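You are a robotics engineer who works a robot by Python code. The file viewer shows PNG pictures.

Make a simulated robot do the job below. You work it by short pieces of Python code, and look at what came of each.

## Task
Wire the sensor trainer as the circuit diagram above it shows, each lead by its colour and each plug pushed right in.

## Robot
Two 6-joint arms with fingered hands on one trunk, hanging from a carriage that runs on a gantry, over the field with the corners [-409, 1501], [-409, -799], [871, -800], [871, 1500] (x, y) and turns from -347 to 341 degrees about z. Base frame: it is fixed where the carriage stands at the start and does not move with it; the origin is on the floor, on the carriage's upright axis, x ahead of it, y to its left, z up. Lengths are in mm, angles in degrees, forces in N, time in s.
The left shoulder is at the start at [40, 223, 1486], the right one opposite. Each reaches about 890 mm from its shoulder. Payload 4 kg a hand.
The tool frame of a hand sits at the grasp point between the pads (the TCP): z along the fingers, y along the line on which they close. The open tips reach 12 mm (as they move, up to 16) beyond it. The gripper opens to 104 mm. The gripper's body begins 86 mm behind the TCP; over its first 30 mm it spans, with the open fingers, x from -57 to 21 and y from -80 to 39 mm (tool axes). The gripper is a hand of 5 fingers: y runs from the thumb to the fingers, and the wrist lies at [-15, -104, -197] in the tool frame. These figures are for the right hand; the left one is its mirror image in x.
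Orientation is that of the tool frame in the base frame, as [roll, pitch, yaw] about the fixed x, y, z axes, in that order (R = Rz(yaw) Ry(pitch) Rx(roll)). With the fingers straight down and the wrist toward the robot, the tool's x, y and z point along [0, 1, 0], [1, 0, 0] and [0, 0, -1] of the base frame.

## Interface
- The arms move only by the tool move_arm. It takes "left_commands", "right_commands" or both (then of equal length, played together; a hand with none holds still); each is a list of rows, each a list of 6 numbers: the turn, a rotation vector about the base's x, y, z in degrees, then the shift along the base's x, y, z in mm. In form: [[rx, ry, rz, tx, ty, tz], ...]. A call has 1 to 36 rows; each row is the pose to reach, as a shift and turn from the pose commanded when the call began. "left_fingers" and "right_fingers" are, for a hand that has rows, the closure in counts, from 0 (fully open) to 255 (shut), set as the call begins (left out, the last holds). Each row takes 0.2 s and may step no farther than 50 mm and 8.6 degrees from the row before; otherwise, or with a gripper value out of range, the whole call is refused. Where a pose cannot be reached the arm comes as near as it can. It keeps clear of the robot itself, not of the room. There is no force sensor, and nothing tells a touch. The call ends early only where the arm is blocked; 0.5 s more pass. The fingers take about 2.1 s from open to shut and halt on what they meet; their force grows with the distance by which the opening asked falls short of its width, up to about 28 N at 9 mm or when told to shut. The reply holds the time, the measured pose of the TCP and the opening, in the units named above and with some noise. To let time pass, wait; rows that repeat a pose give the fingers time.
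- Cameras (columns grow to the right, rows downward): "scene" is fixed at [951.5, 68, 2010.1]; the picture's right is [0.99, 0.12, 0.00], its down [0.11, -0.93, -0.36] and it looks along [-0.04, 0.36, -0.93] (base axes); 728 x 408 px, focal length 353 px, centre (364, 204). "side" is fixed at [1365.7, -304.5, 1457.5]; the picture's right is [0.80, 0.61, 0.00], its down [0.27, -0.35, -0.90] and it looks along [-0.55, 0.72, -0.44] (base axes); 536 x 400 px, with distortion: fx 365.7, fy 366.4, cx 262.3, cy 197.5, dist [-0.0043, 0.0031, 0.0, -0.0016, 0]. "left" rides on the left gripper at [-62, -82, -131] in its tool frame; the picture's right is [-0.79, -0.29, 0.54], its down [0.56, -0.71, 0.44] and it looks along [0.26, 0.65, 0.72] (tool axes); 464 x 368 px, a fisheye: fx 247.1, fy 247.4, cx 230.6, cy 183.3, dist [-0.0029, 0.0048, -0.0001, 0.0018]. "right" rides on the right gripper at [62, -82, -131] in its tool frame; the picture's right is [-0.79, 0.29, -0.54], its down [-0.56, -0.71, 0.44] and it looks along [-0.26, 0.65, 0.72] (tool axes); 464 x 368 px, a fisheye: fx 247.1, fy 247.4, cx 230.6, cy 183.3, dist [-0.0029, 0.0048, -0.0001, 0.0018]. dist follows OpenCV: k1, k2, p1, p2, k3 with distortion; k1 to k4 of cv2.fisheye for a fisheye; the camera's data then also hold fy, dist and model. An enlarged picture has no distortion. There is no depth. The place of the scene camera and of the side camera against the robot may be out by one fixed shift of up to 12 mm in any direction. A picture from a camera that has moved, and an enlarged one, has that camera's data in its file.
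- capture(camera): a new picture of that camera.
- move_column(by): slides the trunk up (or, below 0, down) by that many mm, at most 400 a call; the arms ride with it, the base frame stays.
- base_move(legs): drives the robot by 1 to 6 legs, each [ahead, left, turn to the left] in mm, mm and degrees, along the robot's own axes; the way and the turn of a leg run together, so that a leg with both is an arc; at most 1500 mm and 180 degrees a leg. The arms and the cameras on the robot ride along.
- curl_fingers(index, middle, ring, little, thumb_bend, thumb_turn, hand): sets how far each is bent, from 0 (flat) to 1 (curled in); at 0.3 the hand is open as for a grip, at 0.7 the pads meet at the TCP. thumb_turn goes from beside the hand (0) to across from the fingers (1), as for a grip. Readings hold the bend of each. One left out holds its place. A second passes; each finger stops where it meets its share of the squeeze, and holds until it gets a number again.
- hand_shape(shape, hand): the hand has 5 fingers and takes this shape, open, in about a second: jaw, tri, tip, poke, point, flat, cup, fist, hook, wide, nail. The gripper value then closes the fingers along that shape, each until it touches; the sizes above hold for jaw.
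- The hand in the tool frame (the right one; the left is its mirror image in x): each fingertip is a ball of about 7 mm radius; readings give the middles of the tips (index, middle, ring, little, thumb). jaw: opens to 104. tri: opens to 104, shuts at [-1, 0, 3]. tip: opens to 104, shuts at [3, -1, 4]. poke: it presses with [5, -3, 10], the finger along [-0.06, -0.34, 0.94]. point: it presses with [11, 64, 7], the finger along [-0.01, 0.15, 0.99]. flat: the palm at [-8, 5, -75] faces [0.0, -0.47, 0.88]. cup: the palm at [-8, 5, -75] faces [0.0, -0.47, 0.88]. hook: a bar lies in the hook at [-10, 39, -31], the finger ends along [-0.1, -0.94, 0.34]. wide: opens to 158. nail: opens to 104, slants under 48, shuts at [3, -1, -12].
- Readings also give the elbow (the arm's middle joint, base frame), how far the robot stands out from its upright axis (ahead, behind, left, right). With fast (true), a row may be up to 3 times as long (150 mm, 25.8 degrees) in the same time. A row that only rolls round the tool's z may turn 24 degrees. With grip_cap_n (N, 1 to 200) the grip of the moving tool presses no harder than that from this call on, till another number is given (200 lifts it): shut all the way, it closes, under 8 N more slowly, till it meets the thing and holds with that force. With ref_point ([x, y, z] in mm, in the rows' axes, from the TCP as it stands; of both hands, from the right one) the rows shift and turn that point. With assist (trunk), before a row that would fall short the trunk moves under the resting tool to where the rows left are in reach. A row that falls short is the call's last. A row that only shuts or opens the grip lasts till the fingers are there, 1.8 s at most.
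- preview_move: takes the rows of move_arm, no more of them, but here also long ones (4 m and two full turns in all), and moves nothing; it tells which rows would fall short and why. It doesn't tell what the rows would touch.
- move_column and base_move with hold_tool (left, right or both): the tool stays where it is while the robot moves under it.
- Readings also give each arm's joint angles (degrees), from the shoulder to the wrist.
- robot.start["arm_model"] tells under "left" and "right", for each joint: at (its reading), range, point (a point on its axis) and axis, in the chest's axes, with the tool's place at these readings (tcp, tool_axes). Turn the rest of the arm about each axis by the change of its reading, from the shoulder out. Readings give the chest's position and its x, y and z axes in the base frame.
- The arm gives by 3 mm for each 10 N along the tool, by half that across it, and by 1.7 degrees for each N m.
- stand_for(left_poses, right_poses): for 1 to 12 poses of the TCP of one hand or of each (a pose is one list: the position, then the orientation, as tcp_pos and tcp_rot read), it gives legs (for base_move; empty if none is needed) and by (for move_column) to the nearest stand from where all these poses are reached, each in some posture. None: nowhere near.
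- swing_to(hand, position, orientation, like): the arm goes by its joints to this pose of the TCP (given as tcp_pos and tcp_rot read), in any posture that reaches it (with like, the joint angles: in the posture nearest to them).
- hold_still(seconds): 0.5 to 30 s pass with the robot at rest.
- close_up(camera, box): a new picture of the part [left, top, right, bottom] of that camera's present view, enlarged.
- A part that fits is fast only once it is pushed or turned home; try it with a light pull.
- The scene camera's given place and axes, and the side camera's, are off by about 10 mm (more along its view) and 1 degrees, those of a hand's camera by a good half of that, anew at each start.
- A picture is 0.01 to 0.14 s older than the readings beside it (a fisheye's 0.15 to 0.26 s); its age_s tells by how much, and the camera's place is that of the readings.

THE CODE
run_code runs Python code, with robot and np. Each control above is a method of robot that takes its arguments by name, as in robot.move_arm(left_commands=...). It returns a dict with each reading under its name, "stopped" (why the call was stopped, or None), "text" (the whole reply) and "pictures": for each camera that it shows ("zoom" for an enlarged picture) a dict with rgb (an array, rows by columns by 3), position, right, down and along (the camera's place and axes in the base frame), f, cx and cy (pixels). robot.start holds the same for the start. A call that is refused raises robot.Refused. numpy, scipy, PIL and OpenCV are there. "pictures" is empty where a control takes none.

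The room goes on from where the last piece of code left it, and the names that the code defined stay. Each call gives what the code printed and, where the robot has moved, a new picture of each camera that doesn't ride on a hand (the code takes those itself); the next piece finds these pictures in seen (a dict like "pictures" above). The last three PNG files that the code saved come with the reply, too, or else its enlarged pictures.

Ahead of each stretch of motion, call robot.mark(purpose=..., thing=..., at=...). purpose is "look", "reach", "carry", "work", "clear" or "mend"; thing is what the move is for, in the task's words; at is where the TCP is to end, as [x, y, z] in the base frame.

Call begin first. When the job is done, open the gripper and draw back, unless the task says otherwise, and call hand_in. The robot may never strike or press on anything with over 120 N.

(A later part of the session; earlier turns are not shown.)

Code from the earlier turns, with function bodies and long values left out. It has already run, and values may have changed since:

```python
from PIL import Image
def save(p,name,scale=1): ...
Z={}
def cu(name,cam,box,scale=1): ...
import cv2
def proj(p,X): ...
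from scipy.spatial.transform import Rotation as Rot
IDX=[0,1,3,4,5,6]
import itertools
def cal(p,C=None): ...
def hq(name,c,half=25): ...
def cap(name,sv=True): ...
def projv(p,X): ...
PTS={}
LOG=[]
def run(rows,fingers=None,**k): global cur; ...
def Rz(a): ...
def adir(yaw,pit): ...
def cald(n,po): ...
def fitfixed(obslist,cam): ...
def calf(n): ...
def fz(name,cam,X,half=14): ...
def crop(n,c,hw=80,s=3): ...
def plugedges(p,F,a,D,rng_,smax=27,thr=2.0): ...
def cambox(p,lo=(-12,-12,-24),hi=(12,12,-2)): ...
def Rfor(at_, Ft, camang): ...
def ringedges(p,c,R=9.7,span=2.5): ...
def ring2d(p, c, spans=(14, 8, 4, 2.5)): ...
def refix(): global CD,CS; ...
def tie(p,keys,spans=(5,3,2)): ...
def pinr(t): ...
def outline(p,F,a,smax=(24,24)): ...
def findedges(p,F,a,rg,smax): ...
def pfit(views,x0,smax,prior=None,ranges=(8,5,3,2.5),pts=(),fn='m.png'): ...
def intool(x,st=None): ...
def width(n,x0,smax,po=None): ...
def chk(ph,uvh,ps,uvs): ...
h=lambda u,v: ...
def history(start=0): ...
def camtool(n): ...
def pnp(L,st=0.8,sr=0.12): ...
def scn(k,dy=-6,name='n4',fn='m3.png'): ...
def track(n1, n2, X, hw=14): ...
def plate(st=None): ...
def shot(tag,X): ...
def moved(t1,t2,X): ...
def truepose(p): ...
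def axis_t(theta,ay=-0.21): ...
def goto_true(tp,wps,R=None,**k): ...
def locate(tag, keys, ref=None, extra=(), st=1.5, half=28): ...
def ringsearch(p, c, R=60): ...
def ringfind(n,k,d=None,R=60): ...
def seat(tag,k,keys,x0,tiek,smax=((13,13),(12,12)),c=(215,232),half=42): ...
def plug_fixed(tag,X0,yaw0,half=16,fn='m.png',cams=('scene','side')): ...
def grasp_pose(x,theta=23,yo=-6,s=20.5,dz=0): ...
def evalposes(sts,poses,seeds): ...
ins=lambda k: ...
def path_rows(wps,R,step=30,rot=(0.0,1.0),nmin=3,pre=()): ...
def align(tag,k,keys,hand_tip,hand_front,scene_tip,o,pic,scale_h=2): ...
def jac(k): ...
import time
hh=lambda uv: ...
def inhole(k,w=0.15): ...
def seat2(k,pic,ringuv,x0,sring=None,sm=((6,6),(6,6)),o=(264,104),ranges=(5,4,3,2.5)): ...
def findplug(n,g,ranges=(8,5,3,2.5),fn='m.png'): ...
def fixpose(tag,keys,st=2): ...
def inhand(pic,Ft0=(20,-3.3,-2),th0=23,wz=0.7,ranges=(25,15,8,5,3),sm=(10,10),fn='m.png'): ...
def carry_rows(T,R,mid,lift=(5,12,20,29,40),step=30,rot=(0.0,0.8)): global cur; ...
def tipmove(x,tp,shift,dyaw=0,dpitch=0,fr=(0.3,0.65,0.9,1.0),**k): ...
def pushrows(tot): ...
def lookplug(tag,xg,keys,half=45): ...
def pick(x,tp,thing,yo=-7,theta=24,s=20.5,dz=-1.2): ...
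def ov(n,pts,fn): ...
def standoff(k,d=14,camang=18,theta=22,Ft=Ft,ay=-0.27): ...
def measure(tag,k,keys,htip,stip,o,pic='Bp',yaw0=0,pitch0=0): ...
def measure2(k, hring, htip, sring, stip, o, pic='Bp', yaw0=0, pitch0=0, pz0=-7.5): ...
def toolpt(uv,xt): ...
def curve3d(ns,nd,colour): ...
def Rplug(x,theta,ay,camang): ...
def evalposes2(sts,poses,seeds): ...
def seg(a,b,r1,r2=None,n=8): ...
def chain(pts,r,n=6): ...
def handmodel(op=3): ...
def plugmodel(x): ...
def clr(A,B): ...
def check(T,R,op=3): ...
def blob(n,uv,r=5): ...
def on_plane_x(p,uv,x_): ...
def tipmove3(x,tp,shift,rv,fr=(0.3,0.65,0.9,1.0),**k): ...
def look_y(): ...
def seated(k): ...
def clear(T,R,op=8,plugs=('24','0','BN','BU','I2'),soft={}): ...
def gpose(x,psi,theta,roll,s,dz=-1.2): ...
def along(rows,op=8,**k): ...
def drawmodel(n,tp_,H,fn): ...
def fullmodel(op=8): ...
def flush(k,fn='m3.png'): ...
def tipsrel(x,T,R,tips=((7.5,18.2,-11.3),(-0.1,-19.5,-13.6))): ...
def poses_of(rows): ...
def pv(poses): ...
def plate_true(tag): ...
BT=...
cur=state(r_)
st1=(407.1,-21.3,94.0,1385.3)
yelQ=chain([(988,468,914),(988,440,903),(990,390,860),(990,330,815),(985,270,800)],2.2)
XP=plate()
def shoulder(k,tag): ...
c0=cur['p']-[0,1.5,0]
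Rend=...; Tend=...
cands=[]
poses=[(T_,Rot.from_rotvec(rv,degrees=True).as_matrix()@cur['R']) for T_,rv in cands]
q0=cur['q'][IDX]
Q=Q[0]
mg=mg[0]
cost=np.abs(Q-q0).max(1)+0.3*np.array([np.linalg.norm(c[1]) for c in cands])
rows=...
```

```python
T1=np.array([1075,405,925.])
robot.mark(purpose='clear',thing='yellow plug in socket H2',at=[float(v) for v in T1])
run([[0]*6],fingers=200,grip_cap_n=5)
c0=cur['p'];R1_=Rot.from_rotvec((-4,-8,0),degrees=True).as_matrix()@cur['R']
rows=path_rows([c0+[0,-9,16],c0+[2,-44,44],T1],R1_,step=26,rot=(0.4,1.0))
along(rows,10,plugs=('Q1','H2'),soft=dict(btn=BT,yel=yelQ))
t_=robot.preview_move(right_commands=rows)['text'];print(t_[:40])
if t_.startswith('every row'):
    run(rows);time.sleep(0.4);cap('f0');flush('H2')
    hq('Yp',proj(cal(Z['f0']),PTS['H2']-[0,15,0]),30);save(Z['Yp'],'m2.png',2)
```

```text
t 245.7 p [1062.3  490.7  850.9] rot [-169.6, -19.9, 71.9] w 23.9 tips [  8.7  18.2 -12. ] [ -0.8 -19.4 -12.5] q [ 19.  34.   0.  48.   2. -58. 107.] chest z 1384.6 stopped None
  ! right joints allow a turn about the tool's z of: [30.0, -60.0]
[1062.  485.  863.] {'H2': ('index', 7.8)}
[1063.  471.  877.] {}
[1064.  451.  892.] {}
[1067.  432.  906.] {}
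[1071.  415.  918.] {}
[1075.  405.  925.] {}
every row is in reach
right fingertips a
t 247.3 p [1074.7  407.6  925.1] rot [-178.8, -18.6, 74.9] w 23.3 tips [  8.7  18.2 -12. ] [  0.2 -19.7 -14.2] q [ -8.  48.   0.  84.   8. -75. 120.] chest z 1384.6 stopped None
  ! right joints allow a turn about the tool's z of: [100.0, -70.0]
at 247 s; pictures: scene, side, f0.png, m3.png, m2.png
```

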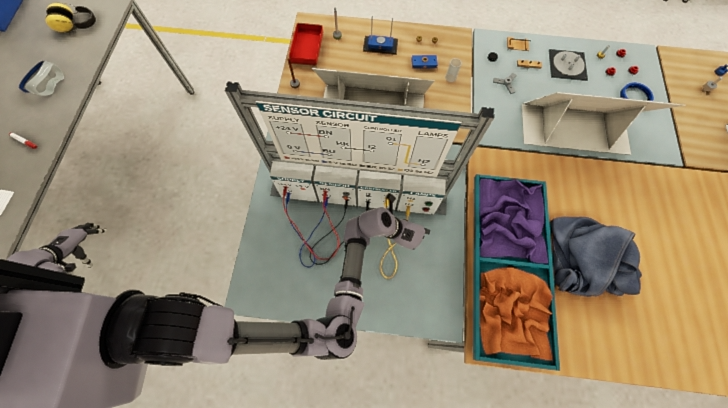

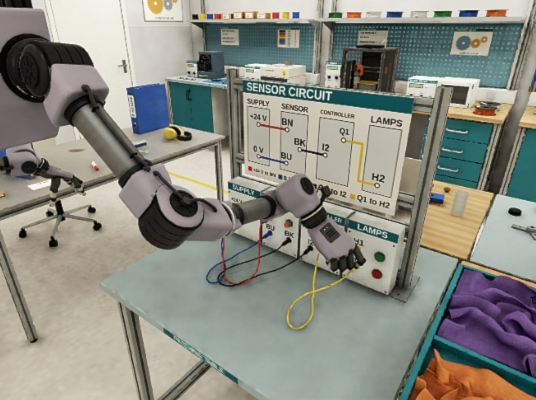

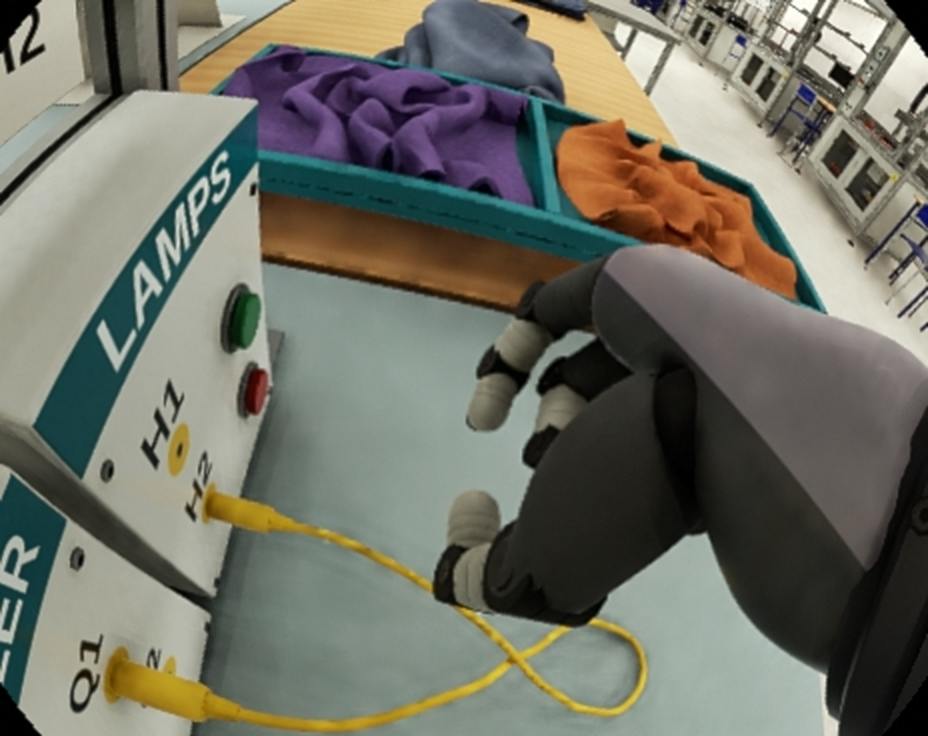

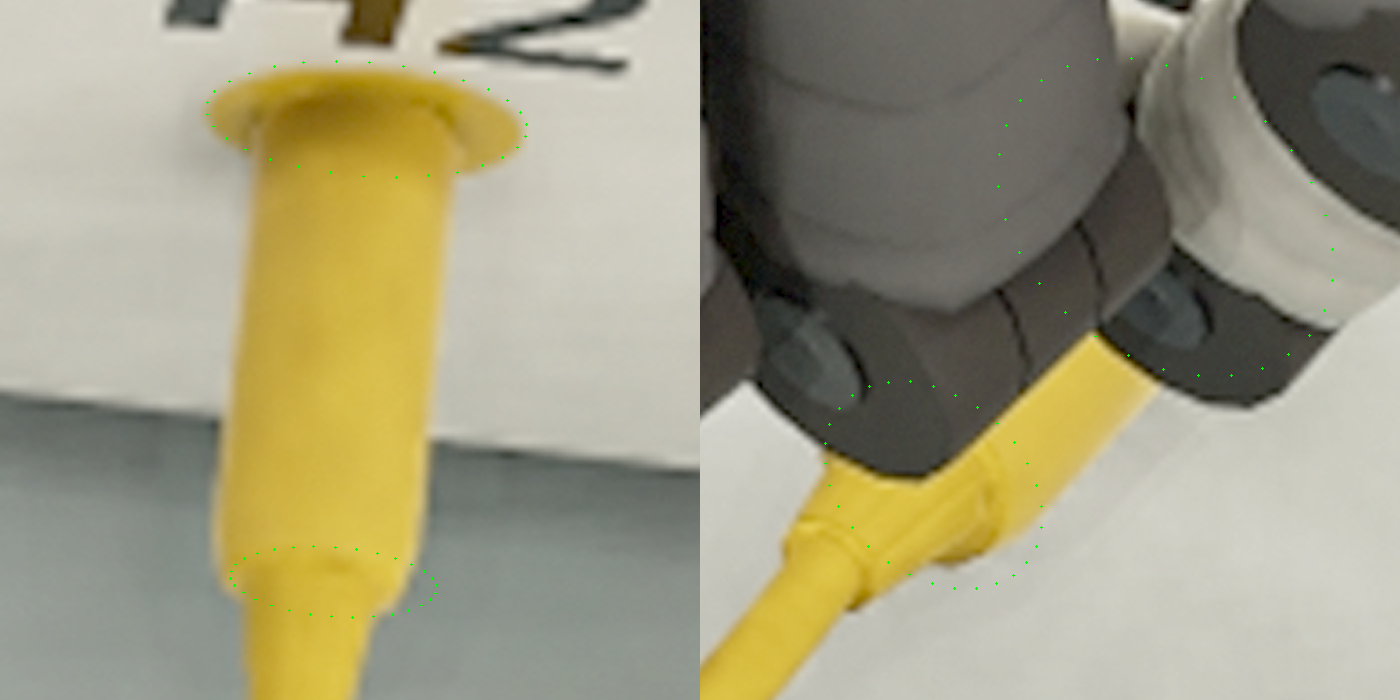

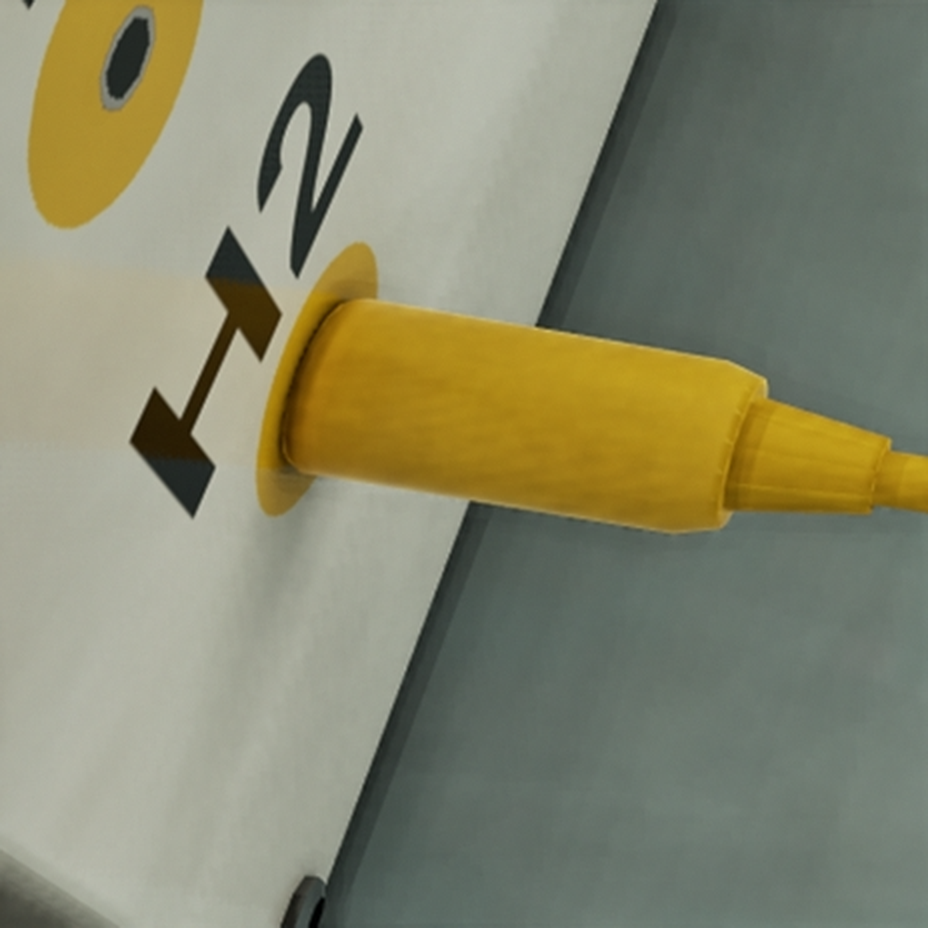

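```python
Rpull=LOG[-2][1]['R']
Tend=np.array([1130,290,975.]);Rend=Rot.from_rotvec((-15,-35,0),degrees=True).as_matrix()@Rpull
rows=path_rows([Tend],Rend,step=30)
along(rows,45,plugs=('Q1','H2'),soft=dict(btn=BT,yel=yelQ))
t_=robot.preview_move(right_commands=rows)['text'];print(len(rows),t_[:40])
if t_.startswith('every row'):
    robot.mark(purpose='clear',thing='sensor trainer',at=[float(v) for v in Tend])
    run(rows,fingers=0);time.sleep(0.5)
    ims=[]
    for k in ('24','BN','0','BU','BK','I2','Q1','H2'):
        fz('fl1','scene',PTS[k]-[0,15,0],14);p=calf('fl1');c=projv(p,PTS[k]-[0,15,0]);s_=3.0;off=np.array([170,260])-c*s_
        im=cv2.warpAffine(np.ascontiguousarray(p['rgb']).astype(np.uint8),np.array([[s_,0,off[0]],[0,s_,off[1]]]),(340,520),flags=cv2.INTER_CUBIC);im=(255*(im/255.)**0.6).astype(np.uint8)
        for r_,y_ in ((9.7,0),(5.4,-30.3)):
            for t in np.radians(np.arange(0,360,15)):
                q=projv(p,PTS[k]+[r_*np.cos(t),y_,r_*np.sin(t)])*s_+off;cv2.circle(im,(int(q[0]),int(q[1])),1,(0,255,0),-1)
        ims.append(im)
    Image.fromarray(np.vstack([np.hstack(ims[:4]),np.hstack(ims[4:])])).save('m.png')
    cu('cs','scene',[245,95,475,290],2);cu('cd','side',[190,80,430,335],2)
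```

```text
[1080.  397.  930.] {}
[1088.  380.  937.] {}
[1097.  360.  945.] {}
[1107.  338.  955.] {}
[1117.  317.  963.] {}
[1125.  301.  970.] {}
[1130.  290.  975.] {}
7 every row is in reach
right fingertips a
t 249.2 p [1131.7  289.1  974.2] rot [151.4, -12.6, 83.6] w 97.9 tips [11.4 57.6  3.2] [  0.5 -59.3   1.2] q [-34.  59.   0.  94.  -8. -84. 137.] chest z 1384.6 stopped None
  ! right joints allow a turn about the tool's z of: [60.0, -20.0]
cs (408, 728, 3) 739.3 372.4 228.1
cd (396, 536, 3) 567.0 193.4 182.2
at 249 s; pictures: scene, side, m.png, cs.png, cd.png
```

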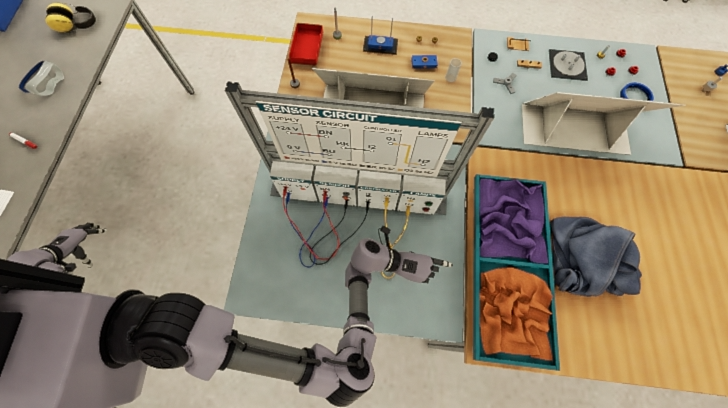

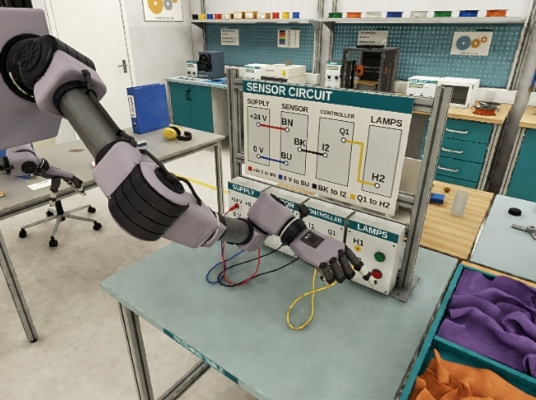

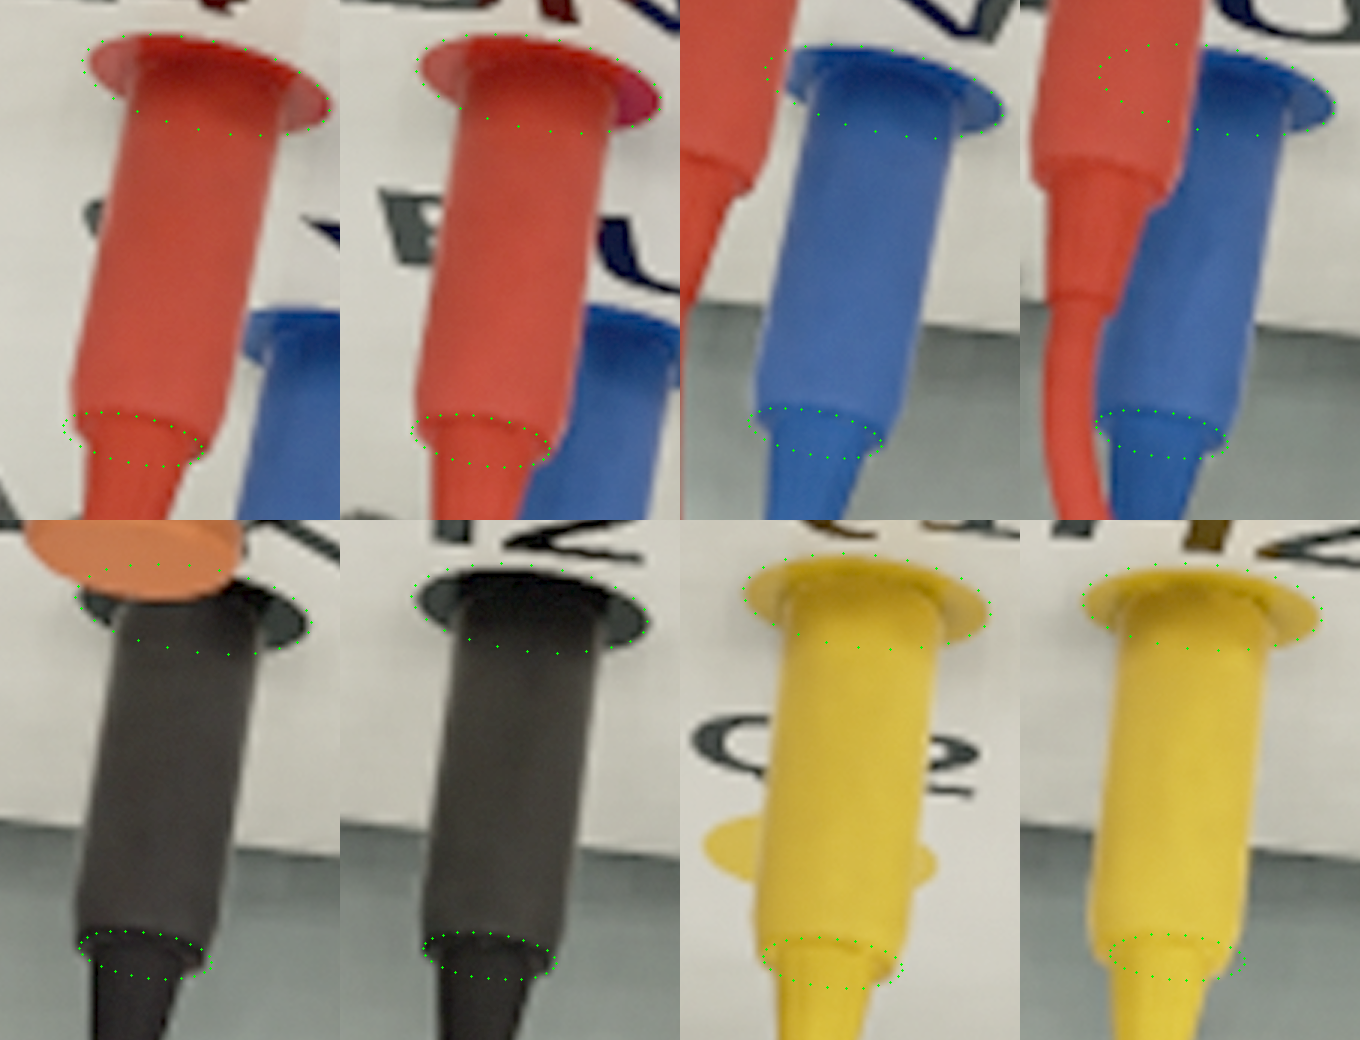

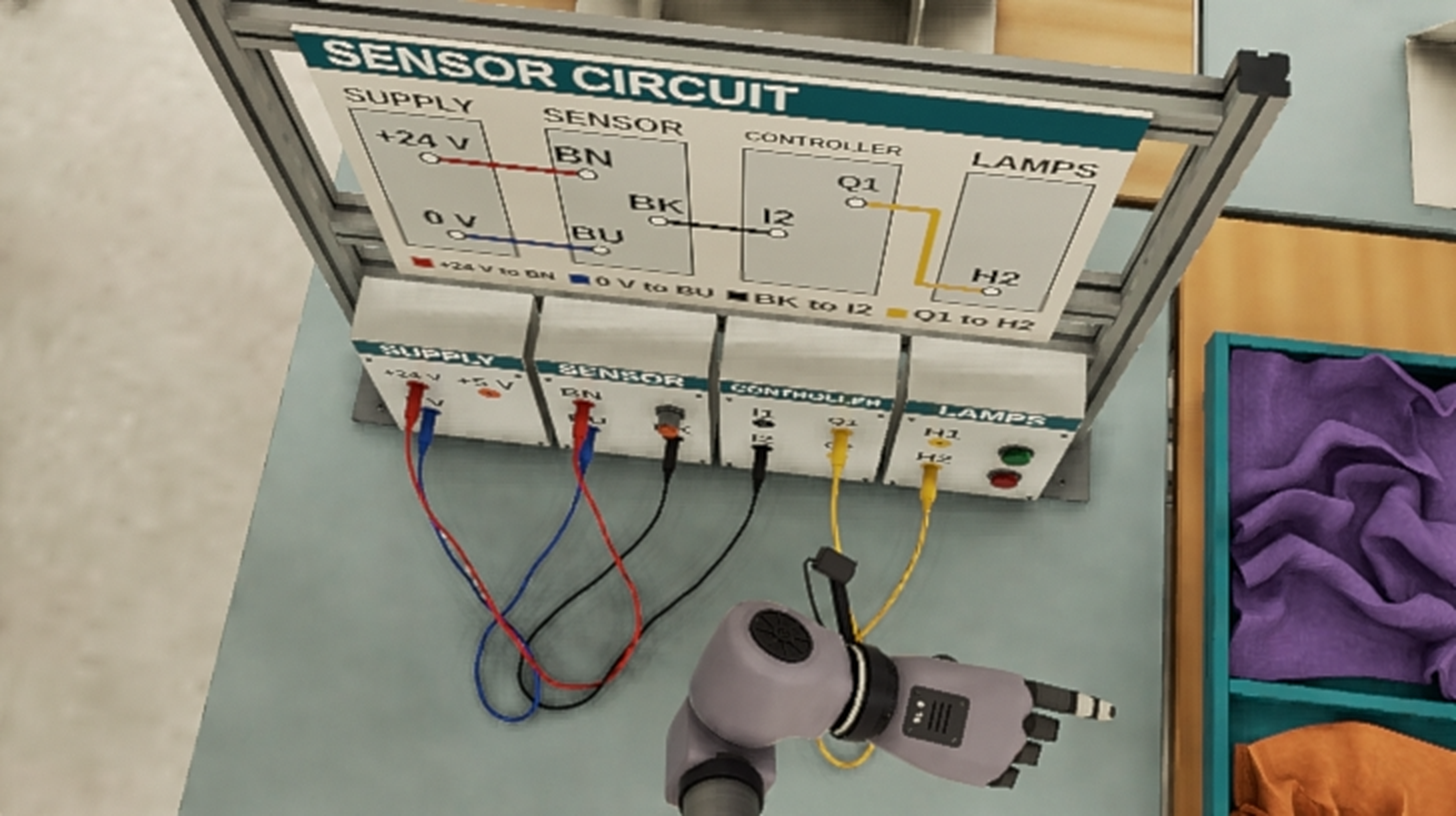

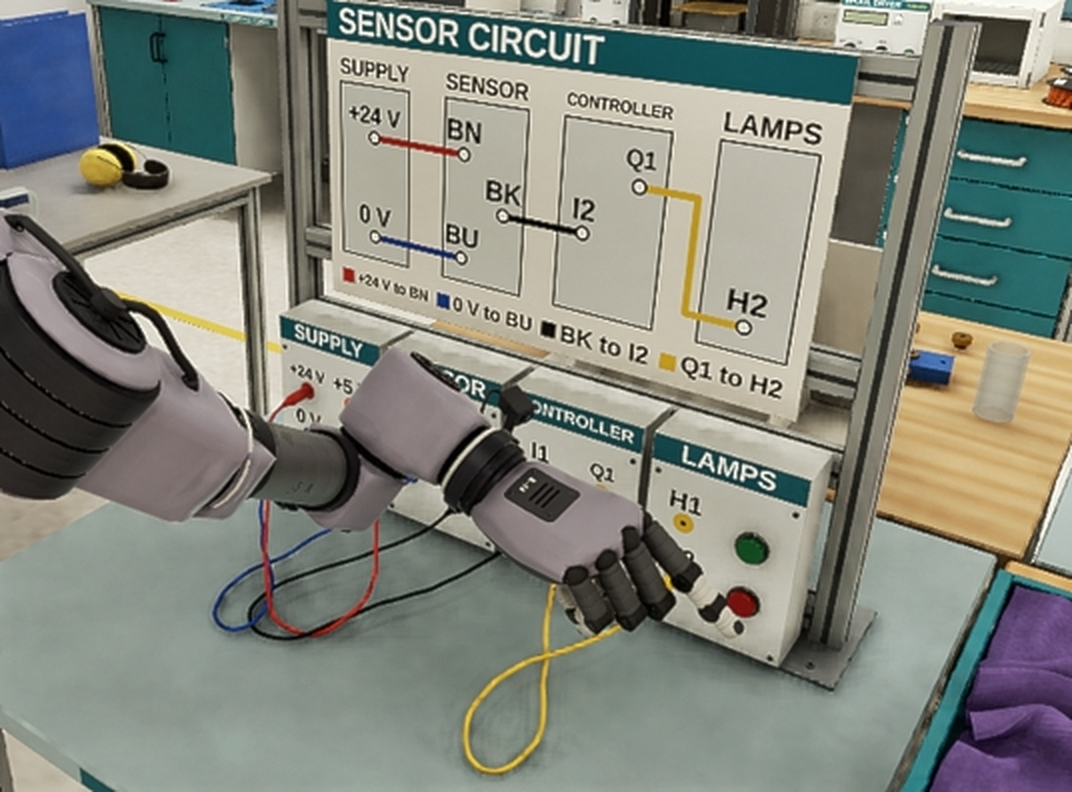

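Request:
hand_in()

```text
Handed in.
```

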